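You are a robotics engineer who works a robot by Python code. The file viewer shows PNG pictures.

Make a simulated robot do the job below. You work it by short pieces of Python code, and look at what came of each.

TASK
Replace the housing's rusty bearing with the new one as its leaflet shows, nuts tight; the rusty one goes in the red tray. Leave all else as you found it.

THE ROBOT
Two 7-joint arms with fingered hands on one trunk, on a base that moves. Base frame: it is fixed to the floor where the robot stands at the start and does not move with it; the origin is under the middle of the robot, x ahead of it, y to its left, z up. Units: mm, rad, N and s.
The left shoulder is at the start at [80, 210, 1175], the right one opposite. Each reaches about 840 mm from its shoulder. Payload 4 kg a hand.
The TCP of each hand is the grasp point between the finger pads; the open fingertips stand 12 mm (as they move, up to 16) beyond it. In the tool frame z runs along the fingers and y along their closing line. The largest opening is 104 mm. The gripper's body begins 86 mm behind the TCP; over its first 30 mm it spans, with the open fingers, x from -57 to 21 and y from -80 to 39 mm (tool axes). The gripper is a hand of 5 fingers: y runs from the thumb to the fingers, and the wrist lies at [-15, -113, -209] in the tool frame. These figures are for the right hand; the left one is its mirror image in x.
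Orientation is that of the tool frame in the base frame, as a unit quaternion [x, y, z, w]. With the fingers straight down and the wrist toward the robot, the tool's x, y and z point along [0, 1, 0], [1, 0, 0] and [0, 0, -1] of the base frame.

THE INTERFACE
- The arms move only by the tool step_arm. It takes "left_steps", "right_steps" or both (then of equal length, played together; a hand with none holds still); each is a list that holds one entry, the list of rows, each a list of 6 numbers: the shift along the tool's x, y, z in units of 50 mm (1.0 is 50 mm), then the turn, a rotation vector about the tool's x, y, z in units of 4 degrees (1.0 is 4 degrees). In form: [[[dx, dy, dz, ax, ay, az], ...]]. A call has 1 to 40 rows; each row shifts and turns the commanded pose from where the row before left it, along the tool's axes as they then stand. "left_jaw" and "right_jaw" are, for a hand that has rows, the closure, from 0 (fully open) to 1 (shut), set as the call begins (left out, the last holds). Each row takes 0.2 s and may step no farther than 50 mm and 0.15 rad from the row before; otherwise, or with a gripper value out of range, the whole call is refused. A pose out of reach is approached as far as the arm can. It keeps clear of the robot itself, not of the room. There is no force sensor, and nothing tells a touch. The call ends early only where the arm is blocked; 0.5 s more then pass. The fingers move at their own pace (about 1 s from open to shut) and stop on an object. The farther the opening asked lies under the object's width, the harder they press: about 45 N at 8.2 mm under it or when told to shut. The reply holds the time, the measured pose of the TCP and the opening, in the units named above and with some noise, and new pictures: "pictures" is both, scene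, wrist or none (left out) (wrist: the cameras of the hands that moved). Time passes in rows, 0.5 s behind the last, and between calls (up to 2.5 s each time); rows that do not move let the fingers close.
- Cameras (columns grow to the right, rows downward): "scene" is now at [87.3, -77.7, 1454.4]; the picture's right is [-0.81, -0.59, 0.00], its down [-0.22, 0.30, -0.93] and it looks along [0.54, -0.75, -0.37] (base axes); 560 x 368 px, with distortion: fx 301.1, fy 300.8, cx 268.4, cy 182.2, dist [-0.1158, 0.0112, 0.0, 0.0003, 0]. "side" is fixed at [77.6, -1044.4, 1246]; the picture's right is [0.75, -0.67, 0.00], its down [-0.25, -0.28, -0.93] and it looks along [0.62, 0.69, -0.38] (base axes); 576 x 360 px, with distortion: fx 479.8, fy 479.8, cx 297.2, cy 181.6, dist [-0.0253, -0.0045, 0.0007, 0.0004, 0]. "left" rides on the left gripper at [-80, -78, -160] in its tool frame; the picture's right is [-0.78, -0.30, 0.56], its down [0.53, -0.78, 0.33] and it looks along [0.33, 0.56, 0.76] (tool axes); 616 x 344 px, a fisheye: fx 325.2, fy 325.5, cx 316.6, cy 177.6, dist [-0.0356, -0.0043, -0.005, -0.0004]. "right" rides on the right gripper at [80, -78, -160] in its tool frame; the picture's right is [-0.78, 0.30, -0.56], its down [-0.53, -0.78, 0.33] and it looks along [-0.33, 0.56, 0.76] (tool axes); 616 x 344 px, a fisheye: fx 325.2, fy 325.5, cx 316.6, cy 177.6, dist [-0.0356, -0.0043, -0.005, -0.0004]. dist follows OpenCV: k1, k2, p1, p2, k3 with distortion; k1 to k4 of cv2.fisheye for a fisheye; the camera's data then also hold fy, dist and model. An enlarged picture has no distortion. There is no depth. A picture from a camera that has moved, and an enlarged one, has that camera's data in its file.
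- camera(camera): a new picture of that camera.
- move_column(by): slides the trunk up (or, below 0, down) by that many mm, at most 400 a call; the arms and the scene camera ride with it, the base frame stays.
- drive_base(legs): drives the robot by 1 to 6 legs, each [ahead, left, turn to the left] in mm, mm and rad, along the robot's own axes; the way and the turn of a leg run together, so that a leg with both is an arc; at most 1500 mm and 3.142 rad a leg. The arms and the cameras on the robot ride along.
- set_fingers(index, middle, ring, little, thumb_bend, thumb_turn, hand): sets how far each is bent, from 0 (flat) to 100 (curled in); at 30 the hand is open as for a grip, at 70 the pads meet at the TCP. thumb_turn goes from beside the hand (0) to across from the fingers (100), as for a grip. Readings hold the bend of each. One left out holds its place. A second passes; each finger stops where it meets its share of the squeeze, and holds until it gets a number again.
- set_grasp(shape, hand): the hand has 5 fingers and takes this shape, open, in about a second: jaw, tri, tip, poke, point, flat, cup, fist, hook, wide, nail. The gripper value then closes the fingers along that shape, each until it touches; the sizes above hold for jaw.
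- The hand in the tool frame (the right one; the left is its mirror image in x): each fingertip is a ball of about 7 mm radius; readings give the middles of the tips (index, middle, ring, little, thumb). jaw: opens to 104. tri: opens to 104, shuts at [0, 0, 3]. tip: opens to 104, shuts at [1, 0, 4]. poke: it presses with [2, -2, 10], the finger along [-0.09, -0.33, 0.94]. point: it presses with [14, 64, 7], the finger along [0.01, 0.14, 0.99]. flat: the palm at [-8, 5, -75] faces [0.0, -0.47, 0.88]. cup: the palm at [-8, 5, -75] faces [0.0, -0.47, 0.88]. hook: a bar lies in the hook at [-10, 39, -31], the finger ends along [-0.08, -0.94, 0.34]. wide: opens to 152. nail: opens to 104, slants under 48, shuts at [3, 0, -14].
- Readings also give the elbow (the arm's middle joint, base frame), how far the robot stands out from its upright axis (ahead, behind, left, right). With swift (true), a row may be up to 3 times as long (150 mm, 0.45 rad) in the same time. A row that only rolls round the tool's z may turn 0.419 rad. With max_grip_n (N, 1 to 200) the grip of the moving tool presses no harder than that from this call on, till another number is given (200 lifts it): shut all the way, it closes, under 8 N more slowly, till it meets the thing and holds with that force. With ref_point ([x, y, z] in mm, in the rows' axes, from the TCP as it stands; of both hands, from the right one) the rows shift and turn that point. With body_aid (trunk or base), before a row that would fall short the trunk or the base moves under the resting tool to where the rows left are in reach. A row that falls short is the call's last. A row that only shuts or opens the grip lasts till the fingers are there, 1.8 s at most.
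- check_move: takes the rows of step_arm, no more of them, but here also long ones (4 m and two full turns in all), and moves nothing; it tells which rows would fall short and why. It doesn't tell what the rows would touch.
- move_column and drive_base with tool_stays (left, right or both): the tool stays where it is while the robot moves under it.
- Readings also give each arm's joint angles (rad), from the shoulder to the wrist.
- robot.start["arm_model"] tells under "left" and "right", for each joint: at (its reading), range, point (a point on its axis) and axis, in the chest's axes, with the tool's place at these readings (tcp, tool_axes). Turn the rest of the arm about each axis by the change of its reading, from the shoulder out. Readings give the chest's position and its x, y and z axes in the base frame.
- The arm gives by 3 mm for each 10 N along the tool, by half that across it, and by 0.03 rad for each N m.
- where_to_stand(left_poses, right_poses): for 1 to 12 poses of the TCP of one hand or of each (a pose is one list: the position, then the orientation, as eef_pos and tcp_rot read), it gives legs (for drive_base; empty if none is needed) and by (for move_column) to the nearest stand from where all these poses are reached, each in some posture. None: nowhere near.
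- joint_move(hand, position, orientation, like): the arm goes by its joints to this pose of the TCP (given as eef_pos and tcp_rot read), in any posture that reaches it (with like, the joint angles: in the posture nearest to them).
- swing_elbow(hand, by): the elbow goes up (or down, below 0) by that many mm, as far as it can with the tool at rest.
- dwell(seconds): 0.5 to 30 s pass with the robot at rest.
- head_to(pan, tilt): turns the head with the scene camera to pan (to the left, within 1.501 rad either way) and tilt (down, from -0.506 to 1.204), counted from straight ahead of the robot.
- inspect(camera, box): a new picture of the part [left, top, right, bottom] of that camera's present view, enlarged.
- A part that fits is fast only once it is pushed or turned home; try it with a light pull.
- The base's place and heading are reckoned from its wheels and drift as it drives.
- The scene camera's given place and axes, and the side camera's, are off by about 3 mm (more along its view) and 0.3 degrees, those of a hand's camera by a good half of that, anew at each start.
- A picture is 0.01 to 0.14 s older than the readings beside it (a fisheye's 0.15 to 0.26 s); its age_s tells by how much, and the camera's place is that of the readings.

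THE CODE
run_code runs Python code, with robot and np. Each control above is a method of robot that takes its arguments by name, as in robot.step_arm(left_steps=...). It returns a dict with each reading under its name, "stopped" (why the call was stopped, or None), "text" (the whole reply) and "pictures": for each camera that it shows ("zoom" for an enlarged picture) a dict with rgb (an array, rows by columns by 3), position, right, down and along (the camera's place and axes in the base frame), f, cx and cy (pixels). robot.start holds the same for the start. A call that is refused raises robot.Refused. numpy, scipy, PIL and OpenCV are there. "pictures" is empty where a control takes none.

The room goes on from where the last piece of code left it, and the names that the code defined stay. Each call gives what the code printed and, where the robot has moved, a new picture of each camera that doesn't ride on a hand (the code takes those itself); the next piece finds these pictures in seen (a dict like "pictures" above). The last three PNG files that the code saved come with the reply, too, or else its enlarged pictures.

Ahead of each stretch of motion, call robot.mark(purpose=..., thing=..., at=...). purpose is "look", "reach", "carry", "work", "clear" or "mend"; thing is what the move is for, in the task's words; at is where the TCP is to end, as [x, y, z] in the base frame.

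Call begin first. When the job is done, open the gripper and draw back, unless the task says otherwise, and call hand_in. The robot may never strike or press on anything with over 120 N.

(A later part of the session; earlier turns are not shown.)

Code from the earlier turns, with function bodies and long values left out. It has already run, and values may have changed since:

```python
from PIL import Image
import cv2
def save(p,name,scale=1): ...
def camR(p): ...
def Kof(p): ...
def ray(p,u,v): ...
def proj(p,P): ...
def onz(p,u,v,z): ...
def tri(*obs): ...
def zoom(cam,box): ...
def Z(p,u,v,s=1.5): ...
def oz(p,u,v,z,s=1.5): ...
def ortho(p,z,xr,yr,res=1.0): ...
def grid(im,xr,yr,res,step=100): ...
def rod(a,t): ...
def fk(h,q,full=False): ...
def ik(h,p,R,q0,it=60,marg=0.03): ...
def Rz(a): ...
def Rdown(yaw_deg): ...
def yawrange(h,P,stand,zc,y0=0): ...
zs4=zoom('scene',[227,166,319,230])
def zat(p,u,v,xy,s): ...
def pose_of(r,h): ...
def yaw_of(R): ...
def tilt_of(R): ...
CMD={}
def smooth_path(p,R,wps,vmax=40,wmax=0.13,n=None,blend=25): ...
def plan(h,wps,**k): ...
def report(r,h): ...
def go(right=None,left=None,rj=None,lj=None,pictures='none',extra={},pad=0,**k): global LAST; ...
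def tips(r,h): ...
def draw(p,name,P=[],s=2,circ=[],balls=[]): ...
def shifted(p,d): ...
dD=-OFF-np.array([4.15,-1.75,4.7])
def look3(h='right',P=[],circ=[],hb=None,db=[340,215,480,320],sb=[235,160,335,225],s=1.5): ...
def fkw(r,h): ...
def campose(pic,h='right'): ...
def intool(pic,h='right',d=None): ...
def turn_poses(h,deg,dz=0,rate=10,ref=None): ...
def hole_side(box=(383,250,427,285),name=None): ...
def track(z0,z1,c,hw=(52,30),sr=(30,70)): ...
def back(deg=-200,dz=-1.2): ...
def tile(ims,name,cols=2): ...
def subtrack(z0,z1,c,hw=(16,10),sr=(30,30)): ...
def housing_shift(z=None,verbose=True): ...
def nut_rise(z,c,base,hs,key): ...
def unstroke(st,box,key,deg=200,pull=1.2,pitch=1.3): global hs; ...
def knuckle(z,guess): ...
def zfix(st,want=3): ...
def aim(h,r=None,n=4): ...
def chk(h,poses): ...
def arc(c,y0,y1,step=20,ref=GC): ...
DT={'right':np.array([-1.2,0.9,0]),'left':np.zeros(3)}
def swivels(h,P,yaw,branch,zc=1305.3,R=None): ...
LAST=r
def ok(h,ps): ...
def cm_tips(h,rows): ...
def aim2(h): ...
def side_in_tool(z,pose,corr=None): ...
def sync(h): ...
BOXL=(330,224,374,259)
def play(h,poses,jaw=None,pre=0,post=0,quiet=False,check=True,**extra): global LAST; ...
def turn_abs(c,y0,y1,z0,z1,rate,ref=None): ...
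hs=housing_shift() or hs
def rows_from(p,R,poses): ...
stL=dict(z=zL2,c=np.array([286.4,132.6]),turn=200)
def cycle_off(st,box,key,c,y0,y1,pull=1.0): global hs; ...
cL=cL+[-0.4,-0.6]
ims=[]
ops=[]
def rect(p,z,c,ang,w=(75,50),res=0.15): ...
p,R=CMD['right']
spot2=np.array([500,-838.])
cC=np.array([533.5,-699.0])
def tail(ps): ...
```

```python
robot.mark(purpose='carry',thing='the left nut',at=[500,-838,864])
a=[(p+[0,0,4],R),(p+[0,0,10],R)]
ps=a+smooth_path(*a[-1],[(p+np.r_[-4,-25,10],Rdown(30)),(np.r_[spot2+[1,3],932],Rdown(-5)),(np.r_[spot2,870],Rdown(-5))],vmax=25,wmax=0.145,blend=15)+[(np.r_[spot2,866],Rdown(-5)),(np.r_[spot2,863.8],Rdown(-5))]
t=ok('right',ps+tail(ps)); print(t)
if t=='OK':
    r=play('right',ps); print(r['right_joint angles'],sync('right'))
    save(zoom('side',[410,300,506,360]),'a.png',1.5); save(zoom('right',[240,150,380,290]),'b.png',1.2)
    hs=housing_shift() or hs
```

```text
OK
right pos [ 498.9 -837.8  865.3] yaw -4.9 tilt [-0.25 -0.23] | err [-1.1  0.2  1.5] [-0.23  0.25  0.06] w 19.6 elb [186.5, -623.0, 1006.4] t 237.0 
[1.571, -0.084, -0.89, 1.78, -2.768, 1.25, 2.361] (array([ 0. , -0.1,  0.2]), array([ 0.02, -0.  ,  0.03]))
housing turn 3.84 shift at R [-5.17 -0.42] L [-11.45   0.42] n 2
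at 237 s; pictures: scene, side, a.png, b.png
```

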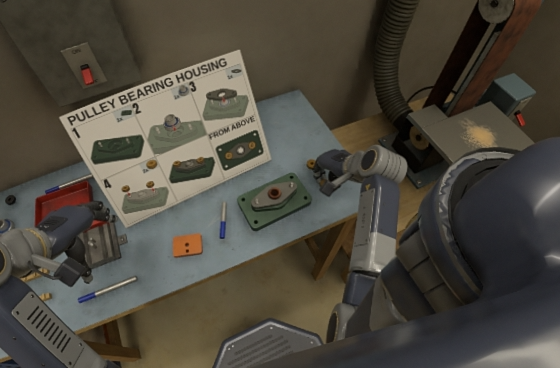

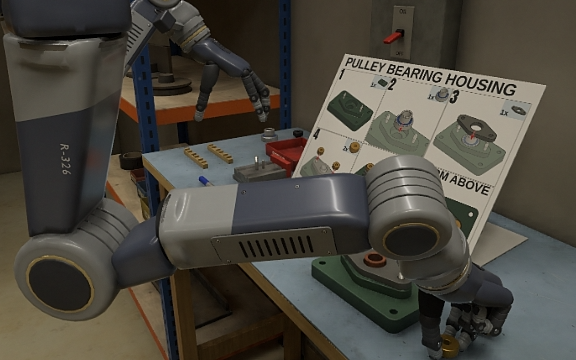

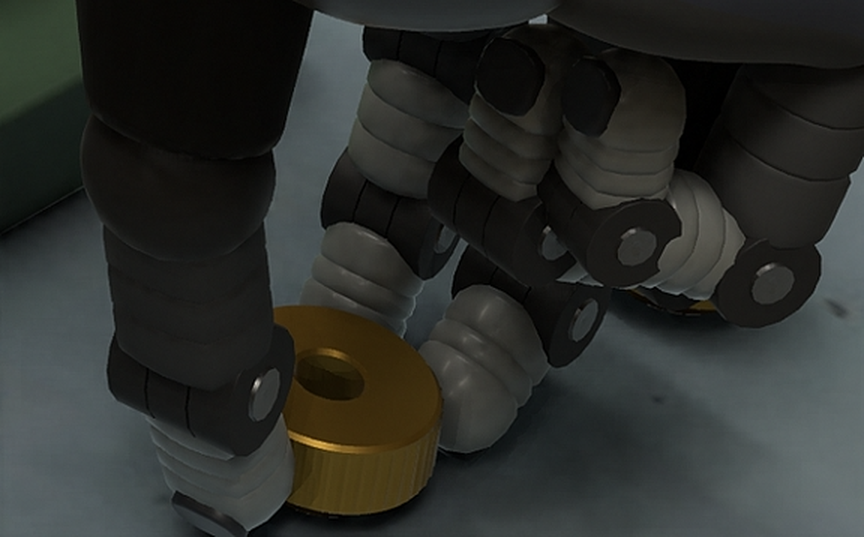

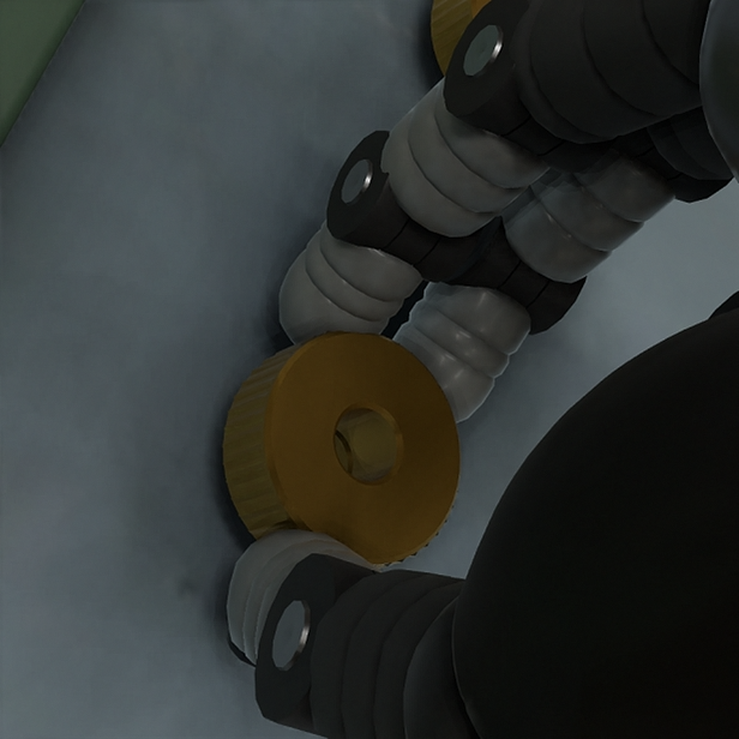

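```python
cC=np.array([533.7,-700.0]); YC=11
p,R=CMD['right']; pSet2=p.copy()
robot.mark(purpose='clear',thing='the left nut',at=[500,-838,900])
up=[(p+[0,0,3],R),(p+[0,0,18],R)]
ps=smooth_path(*up[-1],[(np.r_[p[:2]+[2,8],938],Rdown(0)),(np.r_[cC+[0,-15],945],Rdown(YC)),(np.r_[cC,920],Rdown(YC))],vmax=28,blend=25)
print(ok('right',up+ps+[(np.r_[cC,897],Rdown(YC)),(np.r_[cC,897],Rdown(YC-3)),(np.r_[cC,935],Rdown(YC-3))]))
r=play('right',up,jaw=0.64,pre=2,quiet=True)
robot.mark(purpose='reach',thing='the cap',at=[534,-700,898])
r=play('right',ps,jaw=0.33); print(r['right_joint angles'],r['right_fingertips'],sync('right'))
zh=zoom('right',[170,100,410,340]); zt=intool(zh,d=DT['right'])
p,R=CMD['right']; tl=lambda P:R.T@(np.array(P,float)-p)
ea=np.array([0.0969,0.9953,0]); sL=np.r_[cC,0]+47.75*ea; sR=np.r_[cC,0]-47.75*ea
draw(zt,'a.png',[tl(sL+[0,0,907.5]),tl(sR+[0,0,907.5])],s=2,circ=[(tl(np.r_[cC,902.5]),14.25),(tl(np.r_[cC,896.7]),27.5)],balls=np.array(LAST['right_fingertips'])[[0,1,4]])
z=zoom('side',[310,200,460,335]); draw(shifted(z,dD),'b.png',[sL+[0,0,907.5],sR+[0,0,907.5]],s=2,circ=[(np.r_[cC,902.5],14.25)],balls=tips(LAST,'right')[[0,1,4]]);
```

```text
OK
right pos [ 534.6 -701.9  918.2] yaw 10.6 tilt [-0.1   0.23] | err [ 0.9 -1.9 -1.8] [ 0.23  0.1  -0.45] w 69.5 elb [169.5, -637.8, 1004.4] t 242.0 
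[0.949, -0.073, -0.742, 1.977, -2.866, 1.365, 2.618] [[9.2, 42.1, 4.1], [-9.1, 42.4, 4.2], [-24.7, -6.7, -55.5], [-36.5, -7.7, -61.3], [-0.2, -43.1, 3.0]] (array([ 0.5, -0.2, -1. ]), array([ 0.11,  0.07, -0.27]))
at 242 s; pictures: scene, side, a.png, b.png
```

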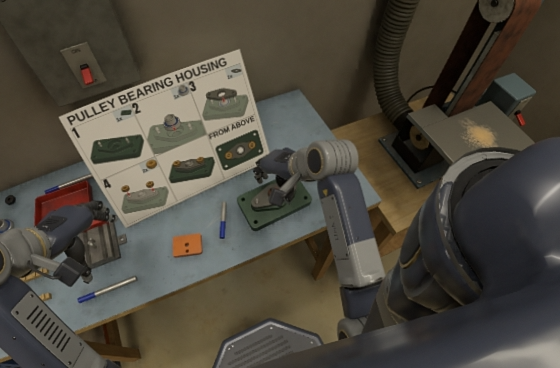

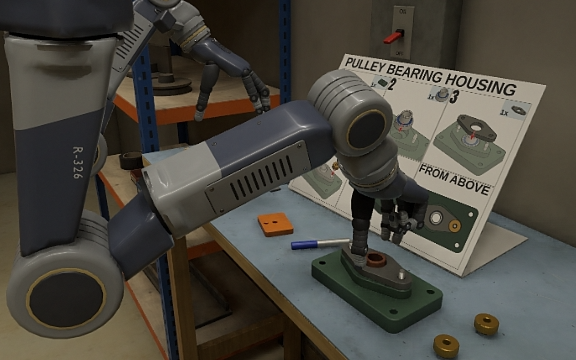

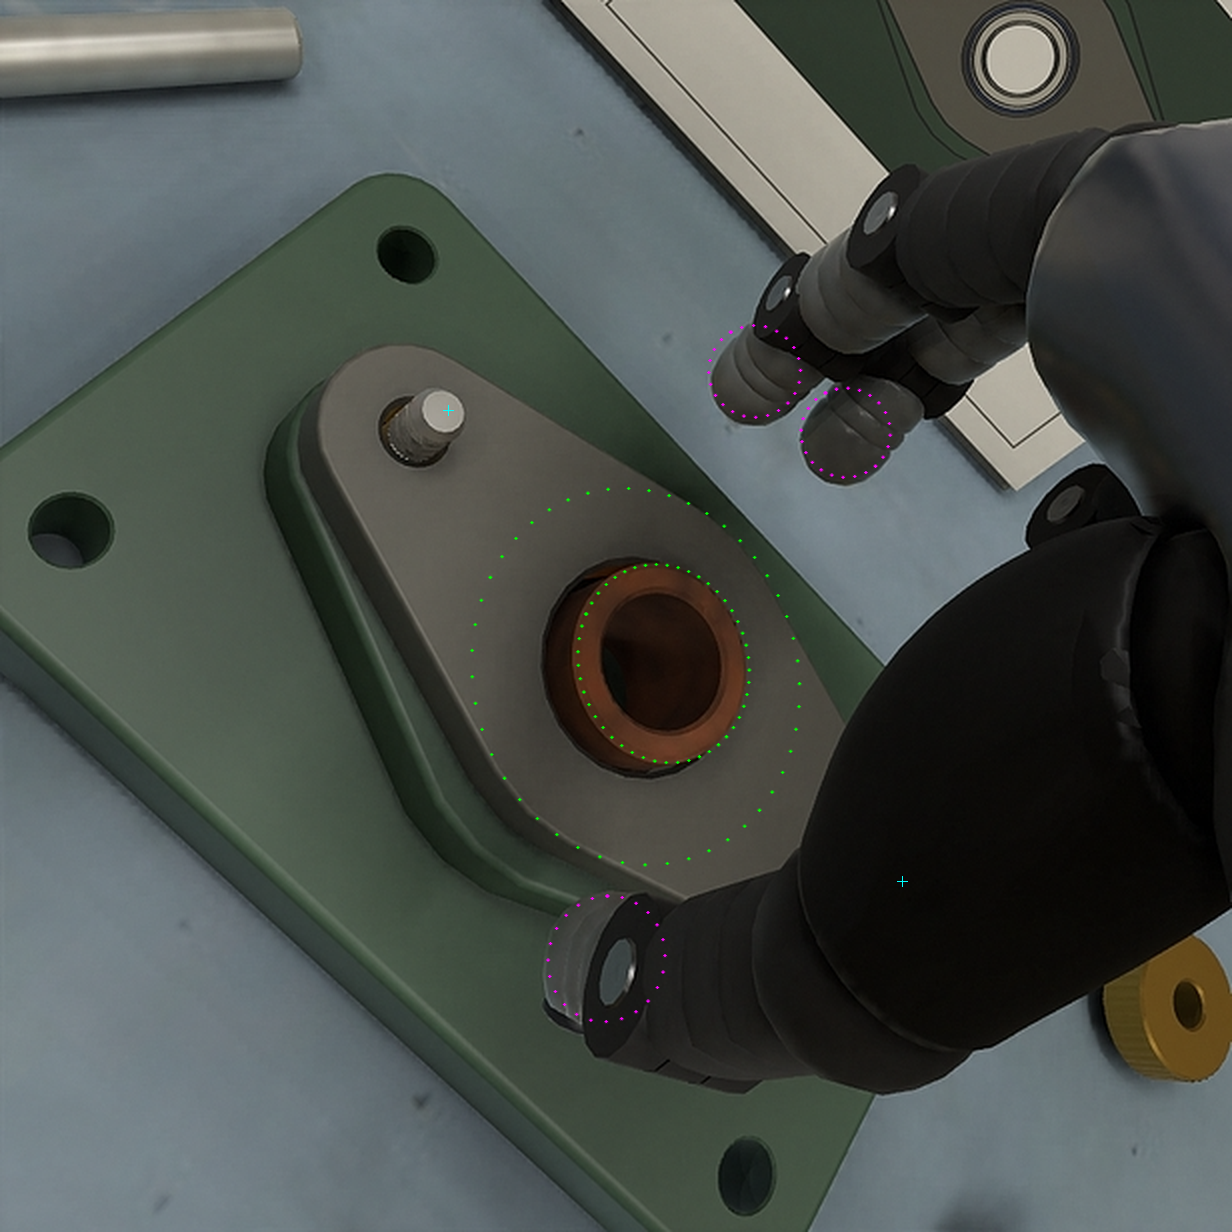

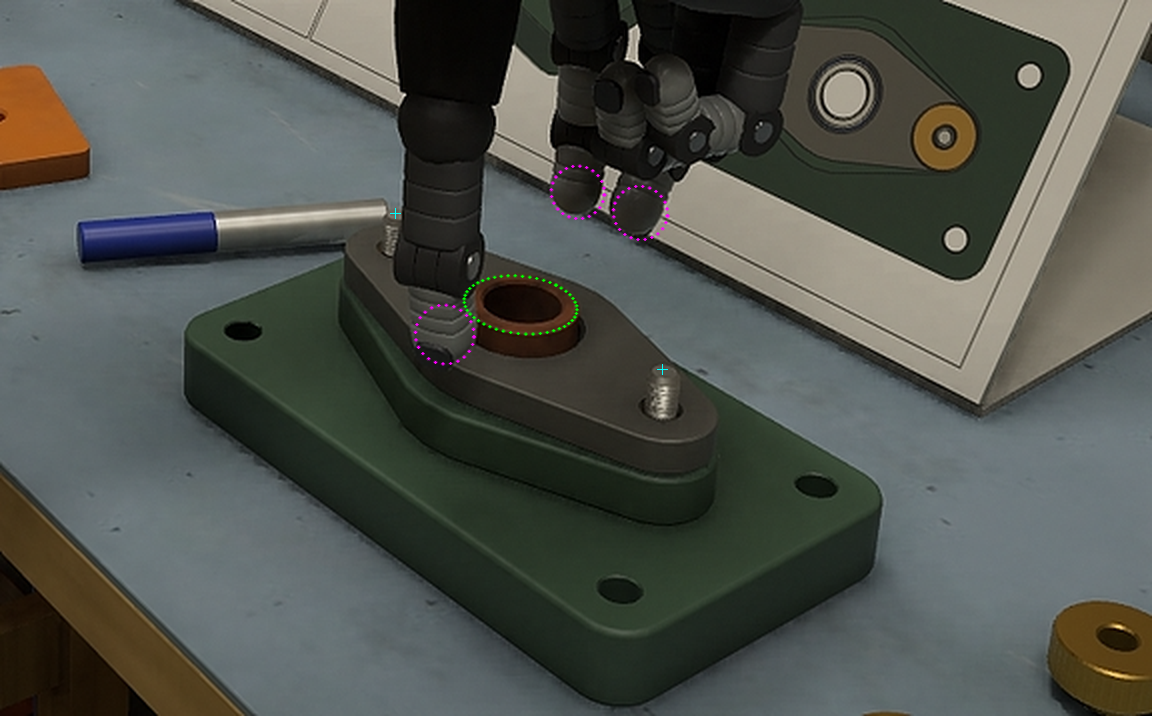

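```python
zCapHover=zh
robot.mark(purpose='mend',thing='the cap',at=[534,-700,920])
ps=smooth_path(*CMD['right'],[(np.r_[cC,920.5],Rdown(58))],wmax=0.14)
r=play('right',ps); print(r['right_joint angles'])
r=robot.swing_elbow(hand='right',by=1366-r['right_elbow'][2]); LAST=r; report(r,'right'); print(r['right_joint angles'],sync('right'))
for rate in (8,12,16): print(rate,ok('right',turn_abs(cC,58,-6,920,920,rate,ref=np.zeros(3))+[(np.r_[cC,920],Rdown(-50))]))
for yaw in (46,):
    o=swivels('right',np.r_[cC,920],yaw,1); o=sorted(o,key=lambda t:t[1][5])[:4]
    for e,q in o: print(e.round(),q)
```

```text
right pos [ 533.5 -701.2  920.1] yaw 58.0 tilt [-0.14 -0.08] | err [-0.2 -1.2 -0.4] [-0.08  0.14 -0.05] w 69.5 elb [219.5, -727.8, 1014.5] t 244.1 
[0.915, 0.274, -0.717, 1.705, -2.33, 1.684, 1.986]
right pos [ 532.9 -701.7  920.4] yaw 58.0 tilt [-0.03 -0.11] | err [-0.8 -1.7 -0.1] [-0.11  0.03 -0.05] w 69.5 elb [291.7, -948.1, 1311.5] t 247.1 
[1.059, 1.548, -2.234, 1.709, -1.007, 0.41, 2.121] (array([-0.05, -0.2 , -0.5 ]), array([ 0.01, -0.05,  0.01]))
8 OK
12 OK
16 OK
[ 340. -920. 1370.] [ 0.89  1.73 -2.49  1.78  0.06  0.07  1.41]
[ 336. -923. 1367.] [ 0.9   1.72 -2.48  1.78 -0.18  0.07  1.63]
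[ 329. -928. 1360.] [ 0.93  1.7  -2.44  1.78 -0.63  0.09  2.06]
[ 352. -910. 1381.] [ 0.84  1.77 -2.55  1.78  0.77  0.1   0.74]
at 247 s; pictures: scene, side
```

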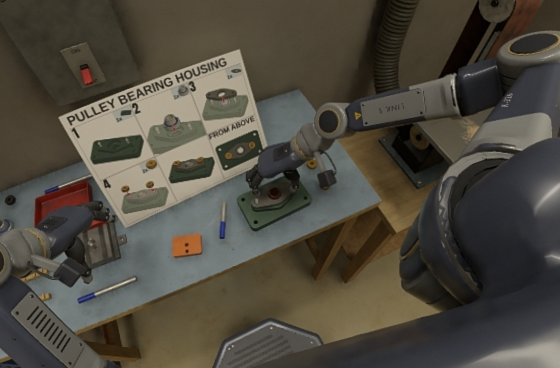

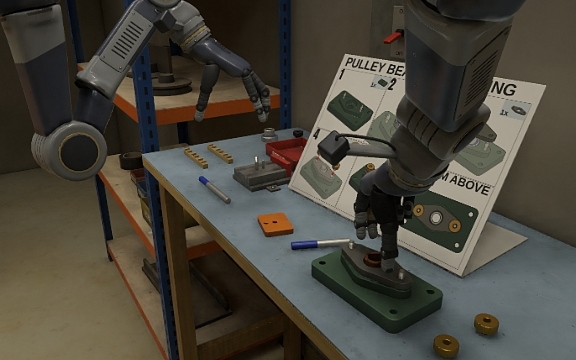

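```python
r=robot.swing_elbow(hand='right',by=50); LAST=r; report(r,'right'); print(r['right_joint angles'],sync('right'))
YC=-5.6
if r['right_elbow'][2]>1345:
    robot.mark(purpose='reach',thing='the cap',at=[534,-700,898])
    r=play('right',turn_abs(cC,58,YC,920,920,16,ref=np.zeros(3))); print(r['right_joint angles'],sync('right'))
    zh=zoom('right',[170,100,410,340]); zt=intool(zh,d=DT['right'])
    p,R=CMD['right']; tl=lambda P:R.T@(np.array(P,float)-p)
    draw(zt,'a.png',[tl(sL+[0,0,907.5]),tl(sR+[0,0,907.5])],s=2,circ=[(tl(np.r_[cC,902.5]),14.25),(tl(np.r_[cC,896.7]),27.5)],balls=np.array(LAST['right_fingertips'])[[0,1,4]])
    z=zoom('side',[310,200,460,335]); draw(shifted(z,dD),'b.png',[sL+[0,0,907.5],sR+[0,0,907.5]],s=2,circ=[(np.r_[cC,902.5],14.25)],balls=tips(LAST,'right')[[0,1,4]]);
```

```text
right pos [ 533.2 -701.7  920.4] yaw 58.0 tilt [-0.03 -0.11] | err [-0.45 -1.5   0.4 ] [-0.12  0.09 -0.06] w 69.5 elb [328.8, -928.7, 1354.2] t 248.2 
[0.925, 1.689, -2.414, 1.705, -0.414, 0.278, 1.674] (array([0., 0., 0.]), array([0., 0., 0.]))
right pos [ 532.  -699.7  920. ] yaw -5.5 tilt [-0.01 -0.16] | err [-1.7  0.3  0. ] [-0.16  0.01  0.09] w 69.5 elb [350.5, -921.3, 1323.5] t 250.2 
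[0.852, 1.574, -2.4, 2.019, 0.26, -0.864, 1.894] (array([0., 0., 0.]), array([-0.  ,  0.01, -0.01]))
at 250 s; pictures: scene, side, a.png, b.png
```

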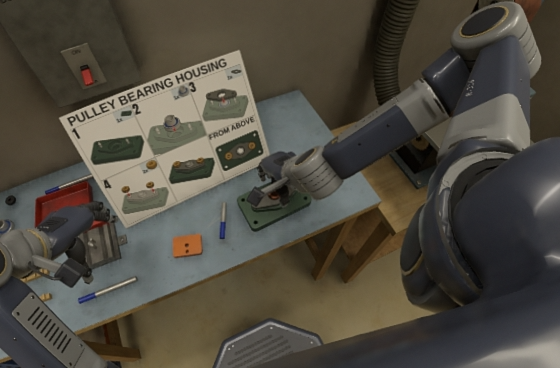

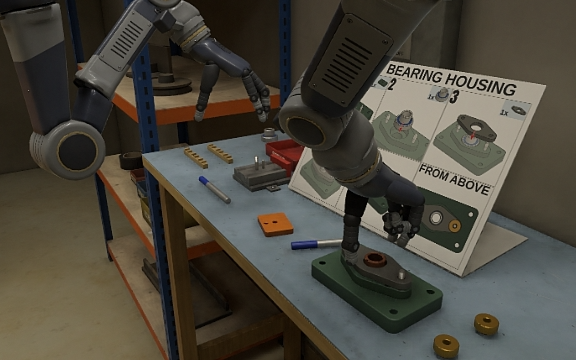

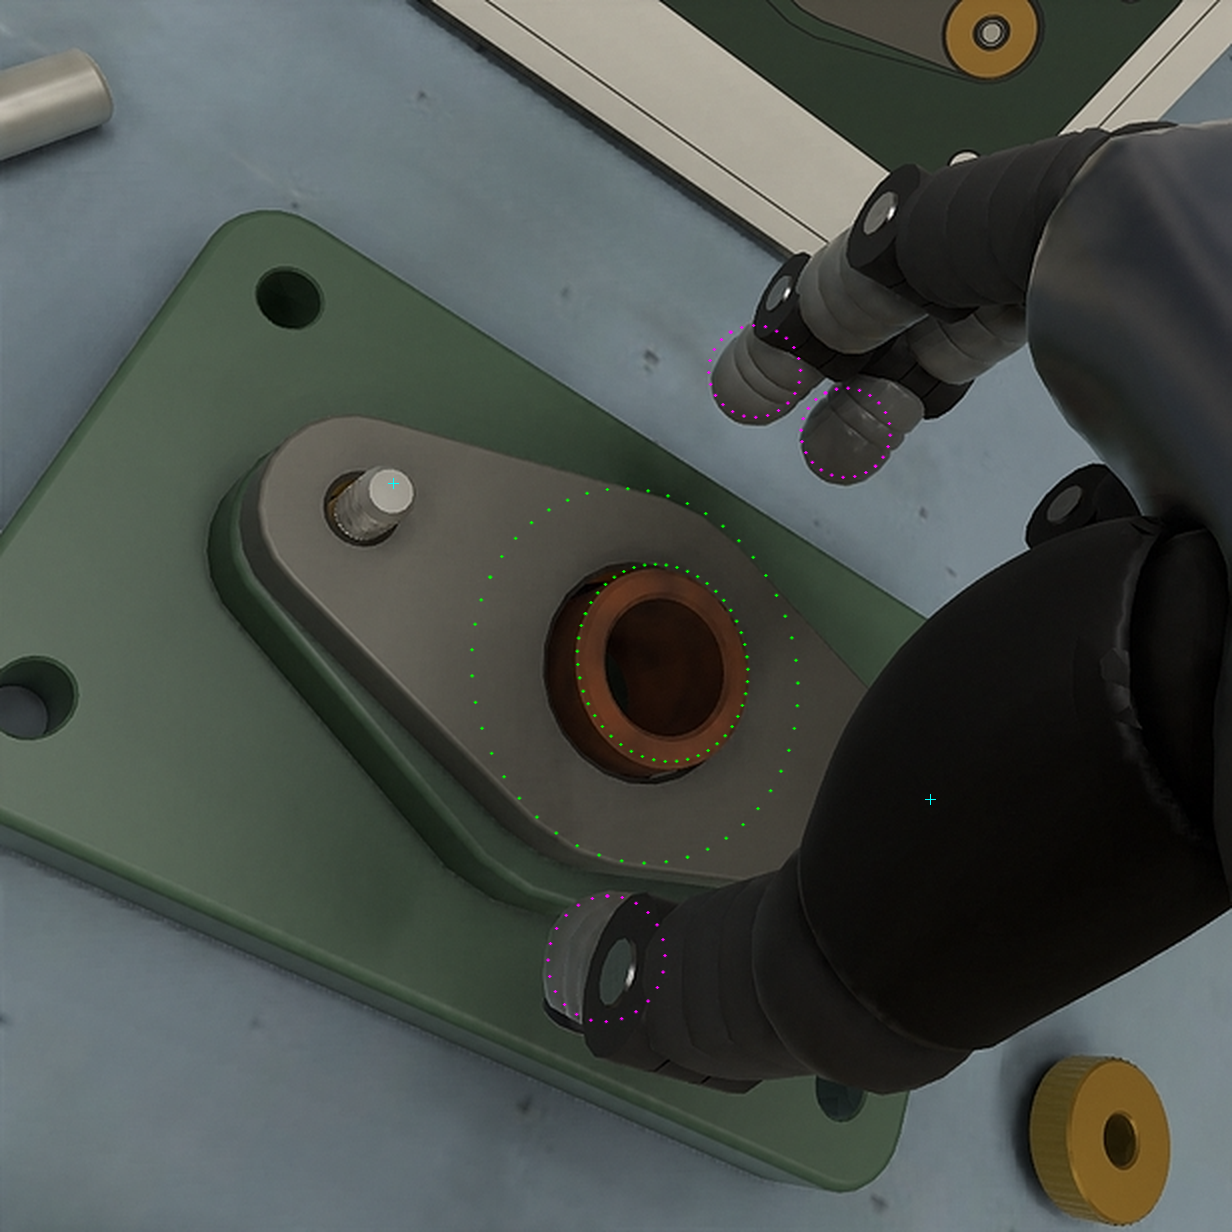

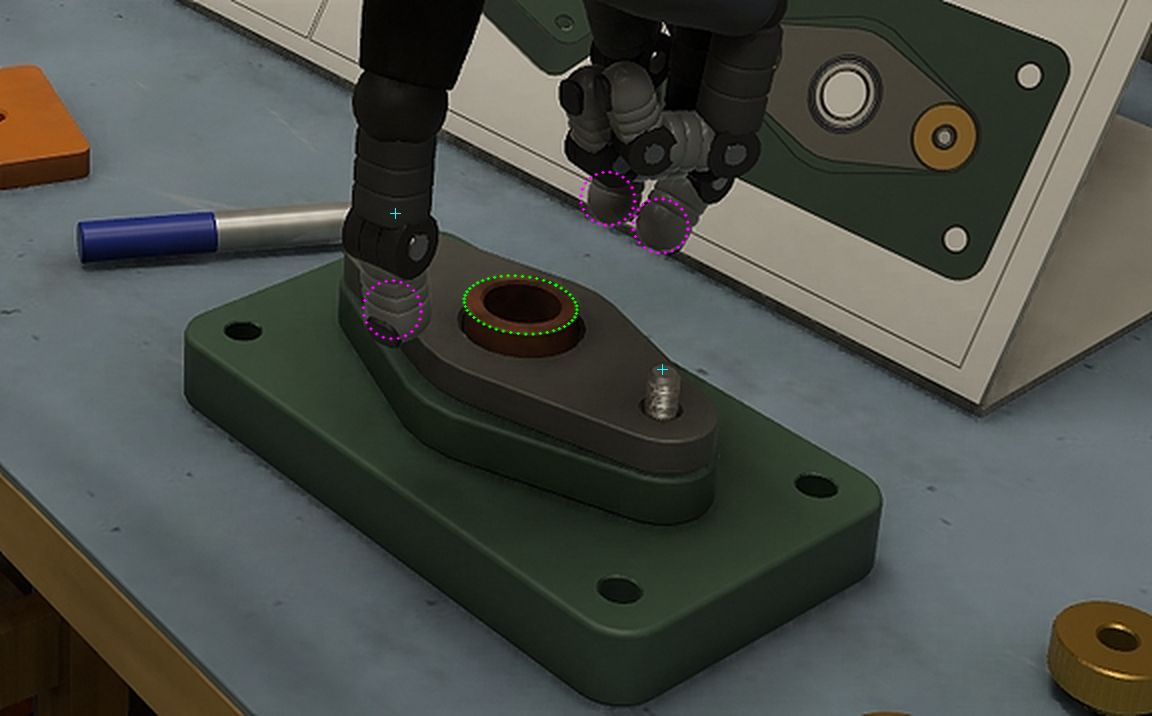

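```python
Rc_=Rdown(YC); gC=np.r_[cC+[-0.3,0],897.6]
r=go(right=[(gC,Rc_)],n=4,rj=0.36); print(r['right_fingertips'])
zh=zoom('right',[190,120,400,330]); zt=intool(zh,d=DT['right'])
p,R=CMD['right']; tl=lambda P:R.T@(np.array(P,float)-p)
draw(zt,'a.png',[tl(sL+[0,0,907.5])],s=1.8,circ=[(tl(np.r_[cC,902.5]),14.25),(tl(np.r_[cC,896.4]),27.5)],balls=np.array(LAST['right_fingertips'])[[0,1,4]])
z=zoom('side',[330,225,426,295]); draw(shifted(z,dD),'b.png',[sL+[0,0,907.5],sR+[0,0,907.5]],s=2,circ=[(np.r_[cC,896.4],27.5)],balls=tips(LAST,'right')[[0,1,4]]);
```

```text
right pos [ 534.  -699.3  897.4] yaw -5.5 tilt [-0.01 -0.16] | err [ 0.6  0.7 -0.2] [-0.16  0.01  0.09] w 66.6 elb [328.3, -935.0, 1276.6] t 251.6 
[[8.8, 40.2, 4.4], [-8.9, 40.0, 3.6], [-24.7, -6.7, -55.5], [-36.5, -7.7, -61.3], [0.0, -40.9, 2.8]]
at 252 s; pictures: scene, side, a.png, b.png
```

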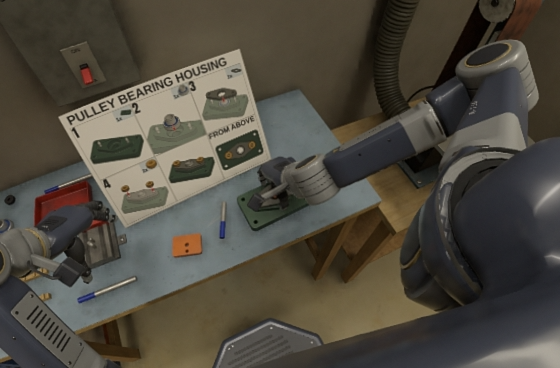

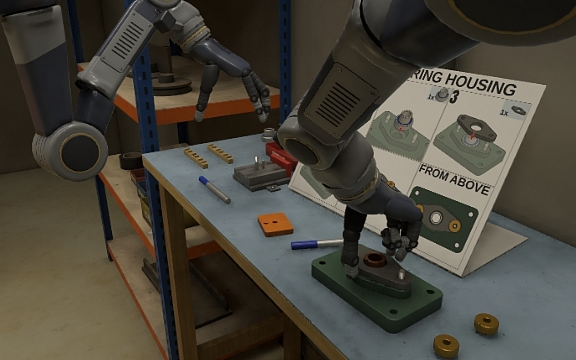

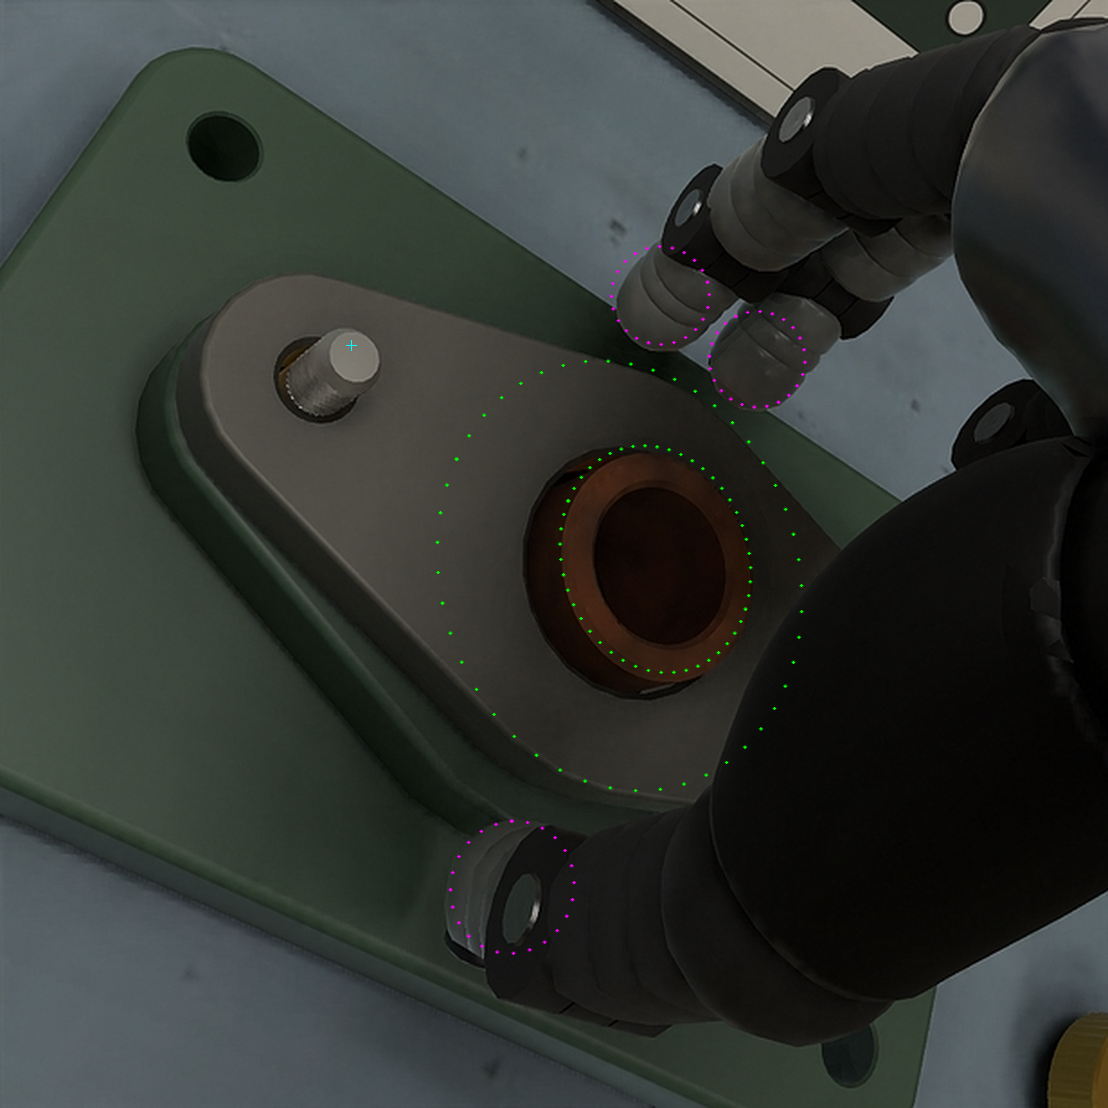

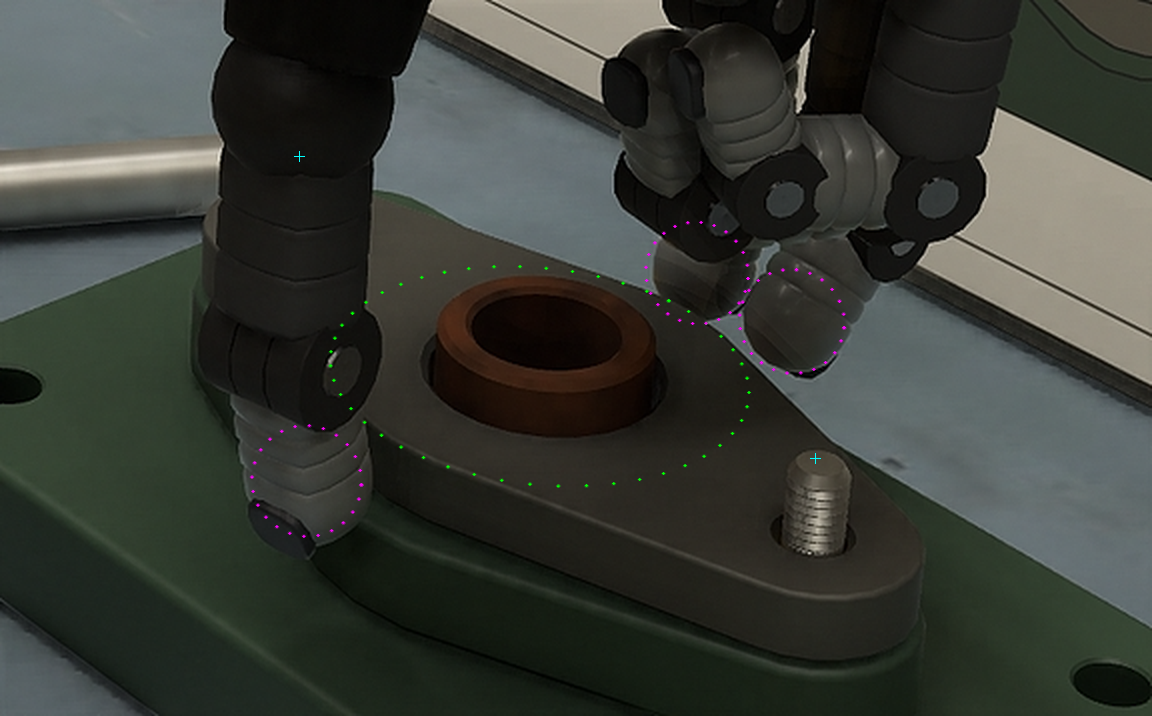

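```python
r=play('right',[],jaw=0.55,pre=2); print(r['right_fingertips'])
zCapGrip=zoom('right',[190,120,400,330]); zdCapGrip=zoom('side',[330,225,426,295])
robot.mark(purpose='carry',thing='the cap',at=[520,-860,950])
p,R=CMD['right']; pCapGrip=p.copy()
r=play('right',[(p+[0,0,2],R),(p+[0,0,4.5],R)]); print(r['right_fingertips'])
zh=zoom('right',[190,120,400,330]); save(zh,'a.png',1.6); z=zoom('side',[330,225,426,295]); save(z,'b.png',2); save(zdCapGrip,'c.png',2)
```

```text
right pos [ 534.1 -699.5  897.8] yaw -5.5 tilt [-0.01 -0.16] | err [0.7 0.5 0.2] [-0.16  0.01  0.09] w 42.7 elb [328.3, -935.0, 1276.6] t 253.1 
[[8.9, 32.2, 3.6], [-8.5, 31.4, 4.5], [-24.3, -6.8, -60.9], [-35.6, -7.2, -67.4], [-0.4, -31.8, 3.2]]
right pos [ 533.3 -700.1  902. ] yaw -5.6 tilt [ 0.07 -0.25] | err [-0.1 -0.1 -0.1] [-0.25 -0.07  0.01] w 47.6 elb [326.5, -936.5, 1281.5] t 254.0 
[[9.0, 31.3, 4.0], [-8.8, 30.9, 4.4], [-25.3, -4.3, -64.5], [-37.2, -6.6, -69.2], [0.0, -32.6, 3.5]]
at 254 s; pictures: scene, side, a.png, b.png, c.png
```

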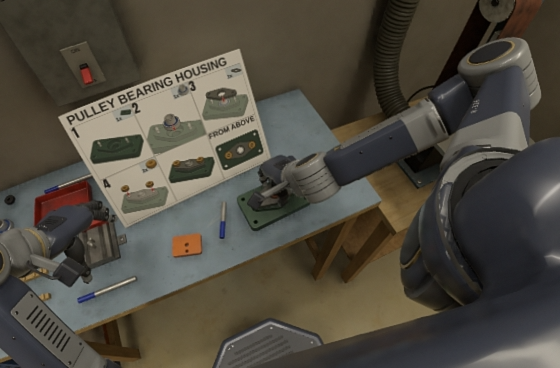

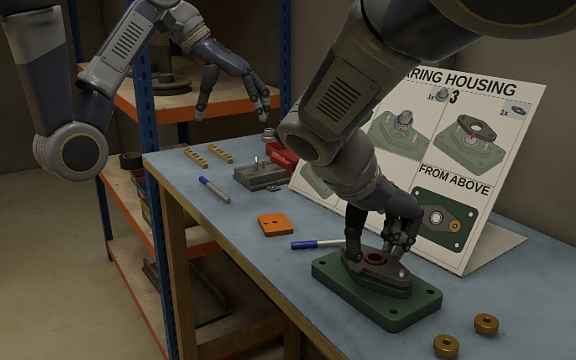

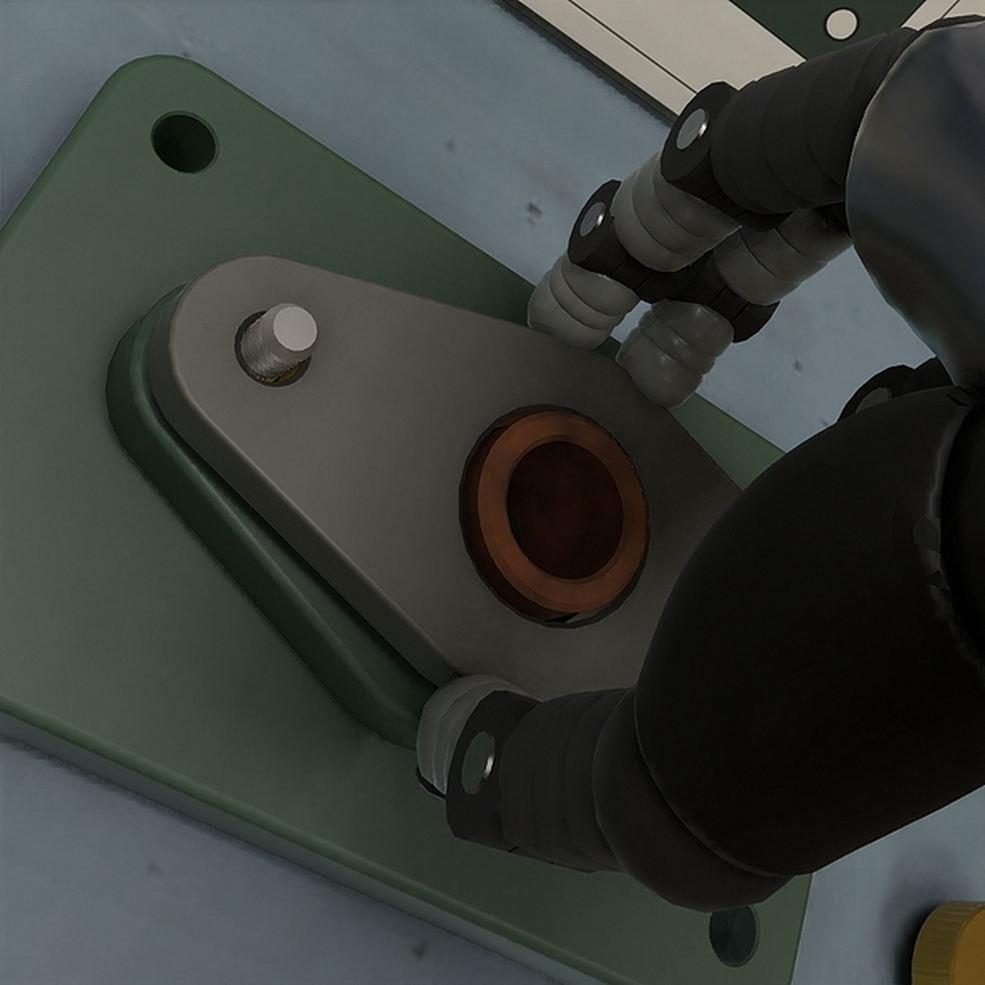

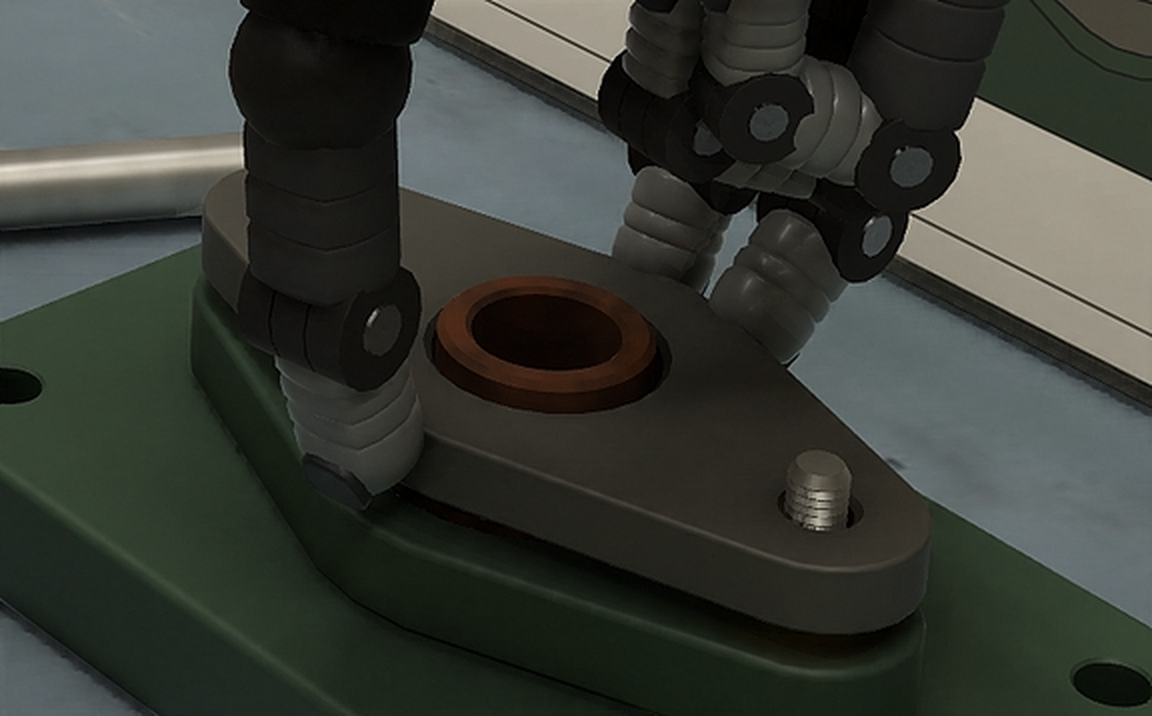

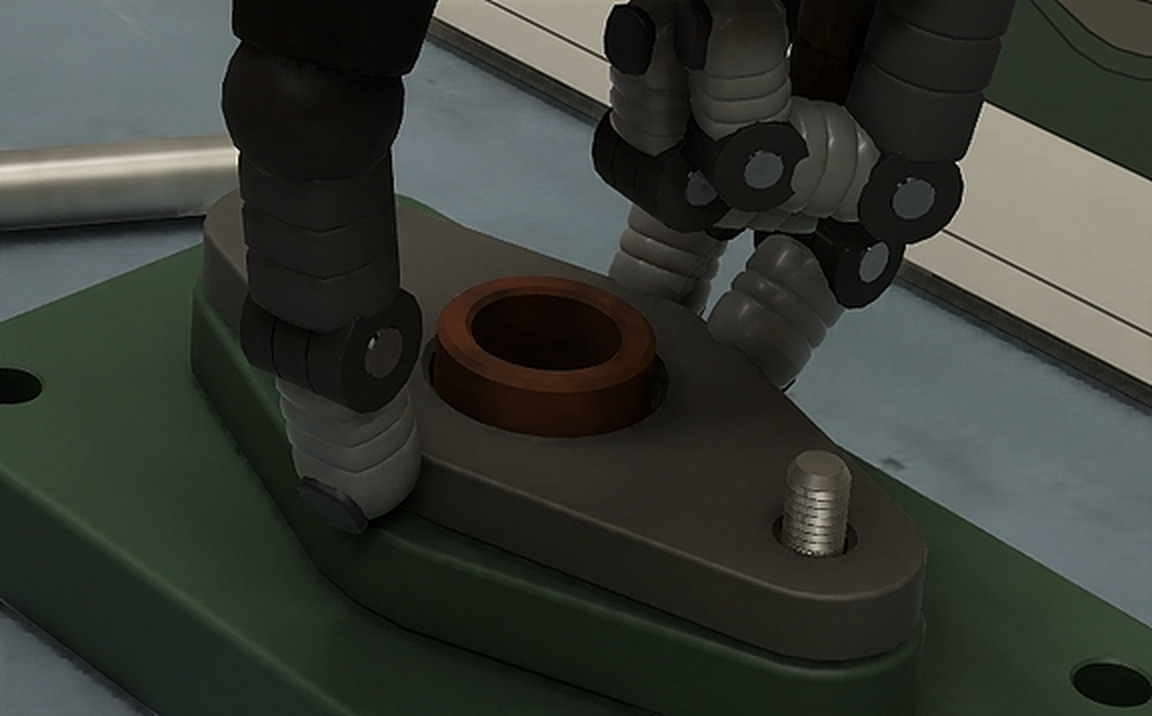

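```python
p,R=CMD['right']
up=[(pCapGrip+[0,0,dz],R) for dz in (8,13,19,26)]
aside=np.array([528,-900,940.])
ps=up+smooth_path(*up[-1],[(pCapGrip+[0,-10,40],R),(aside,R)],vmax=30,blend=12)
r=play('right',ps); print(r['right_joint angles'],r['right_fingertips'])
zCapA=zoom('right',[190,120,400,330]); save(zCapA,'a.png',1.4)
zdOpen=zoom('side',[330,225,426,295]); save(zdOpen,'b.png',2)
zsOpen=zoom('scene',[227,170,319,234]); save(zsOpen,'c.png',2)
hs=housing_shift() or hs
```

```text
right pos [ 525.2 -900.8  940.1] yaw -5.5 tilt [-0.08 -0.08] | err [-2.8 -0.8  0.1] [-0.08  0.08  0.09] w 48.2 elb [232.3, -949.5, 1388.2] t 257.7 
[1.276, 1.801, -2.457, 1.749, 0.4, -0.161, 1.518] [[9.0, 31.3, 4.0], [-8.3, 31.2, 4.0], [-25.1, -4.2, -64.9], [-36.8, -4.1, -70.2], [1.1, -34.8, 2.8]]
housing turn 3.86 shift at R [-5.13 -0.35] L [-11.44   0.49] n 3
at 258 s; pictures: scene, side, a.png, b.png, c.png
```

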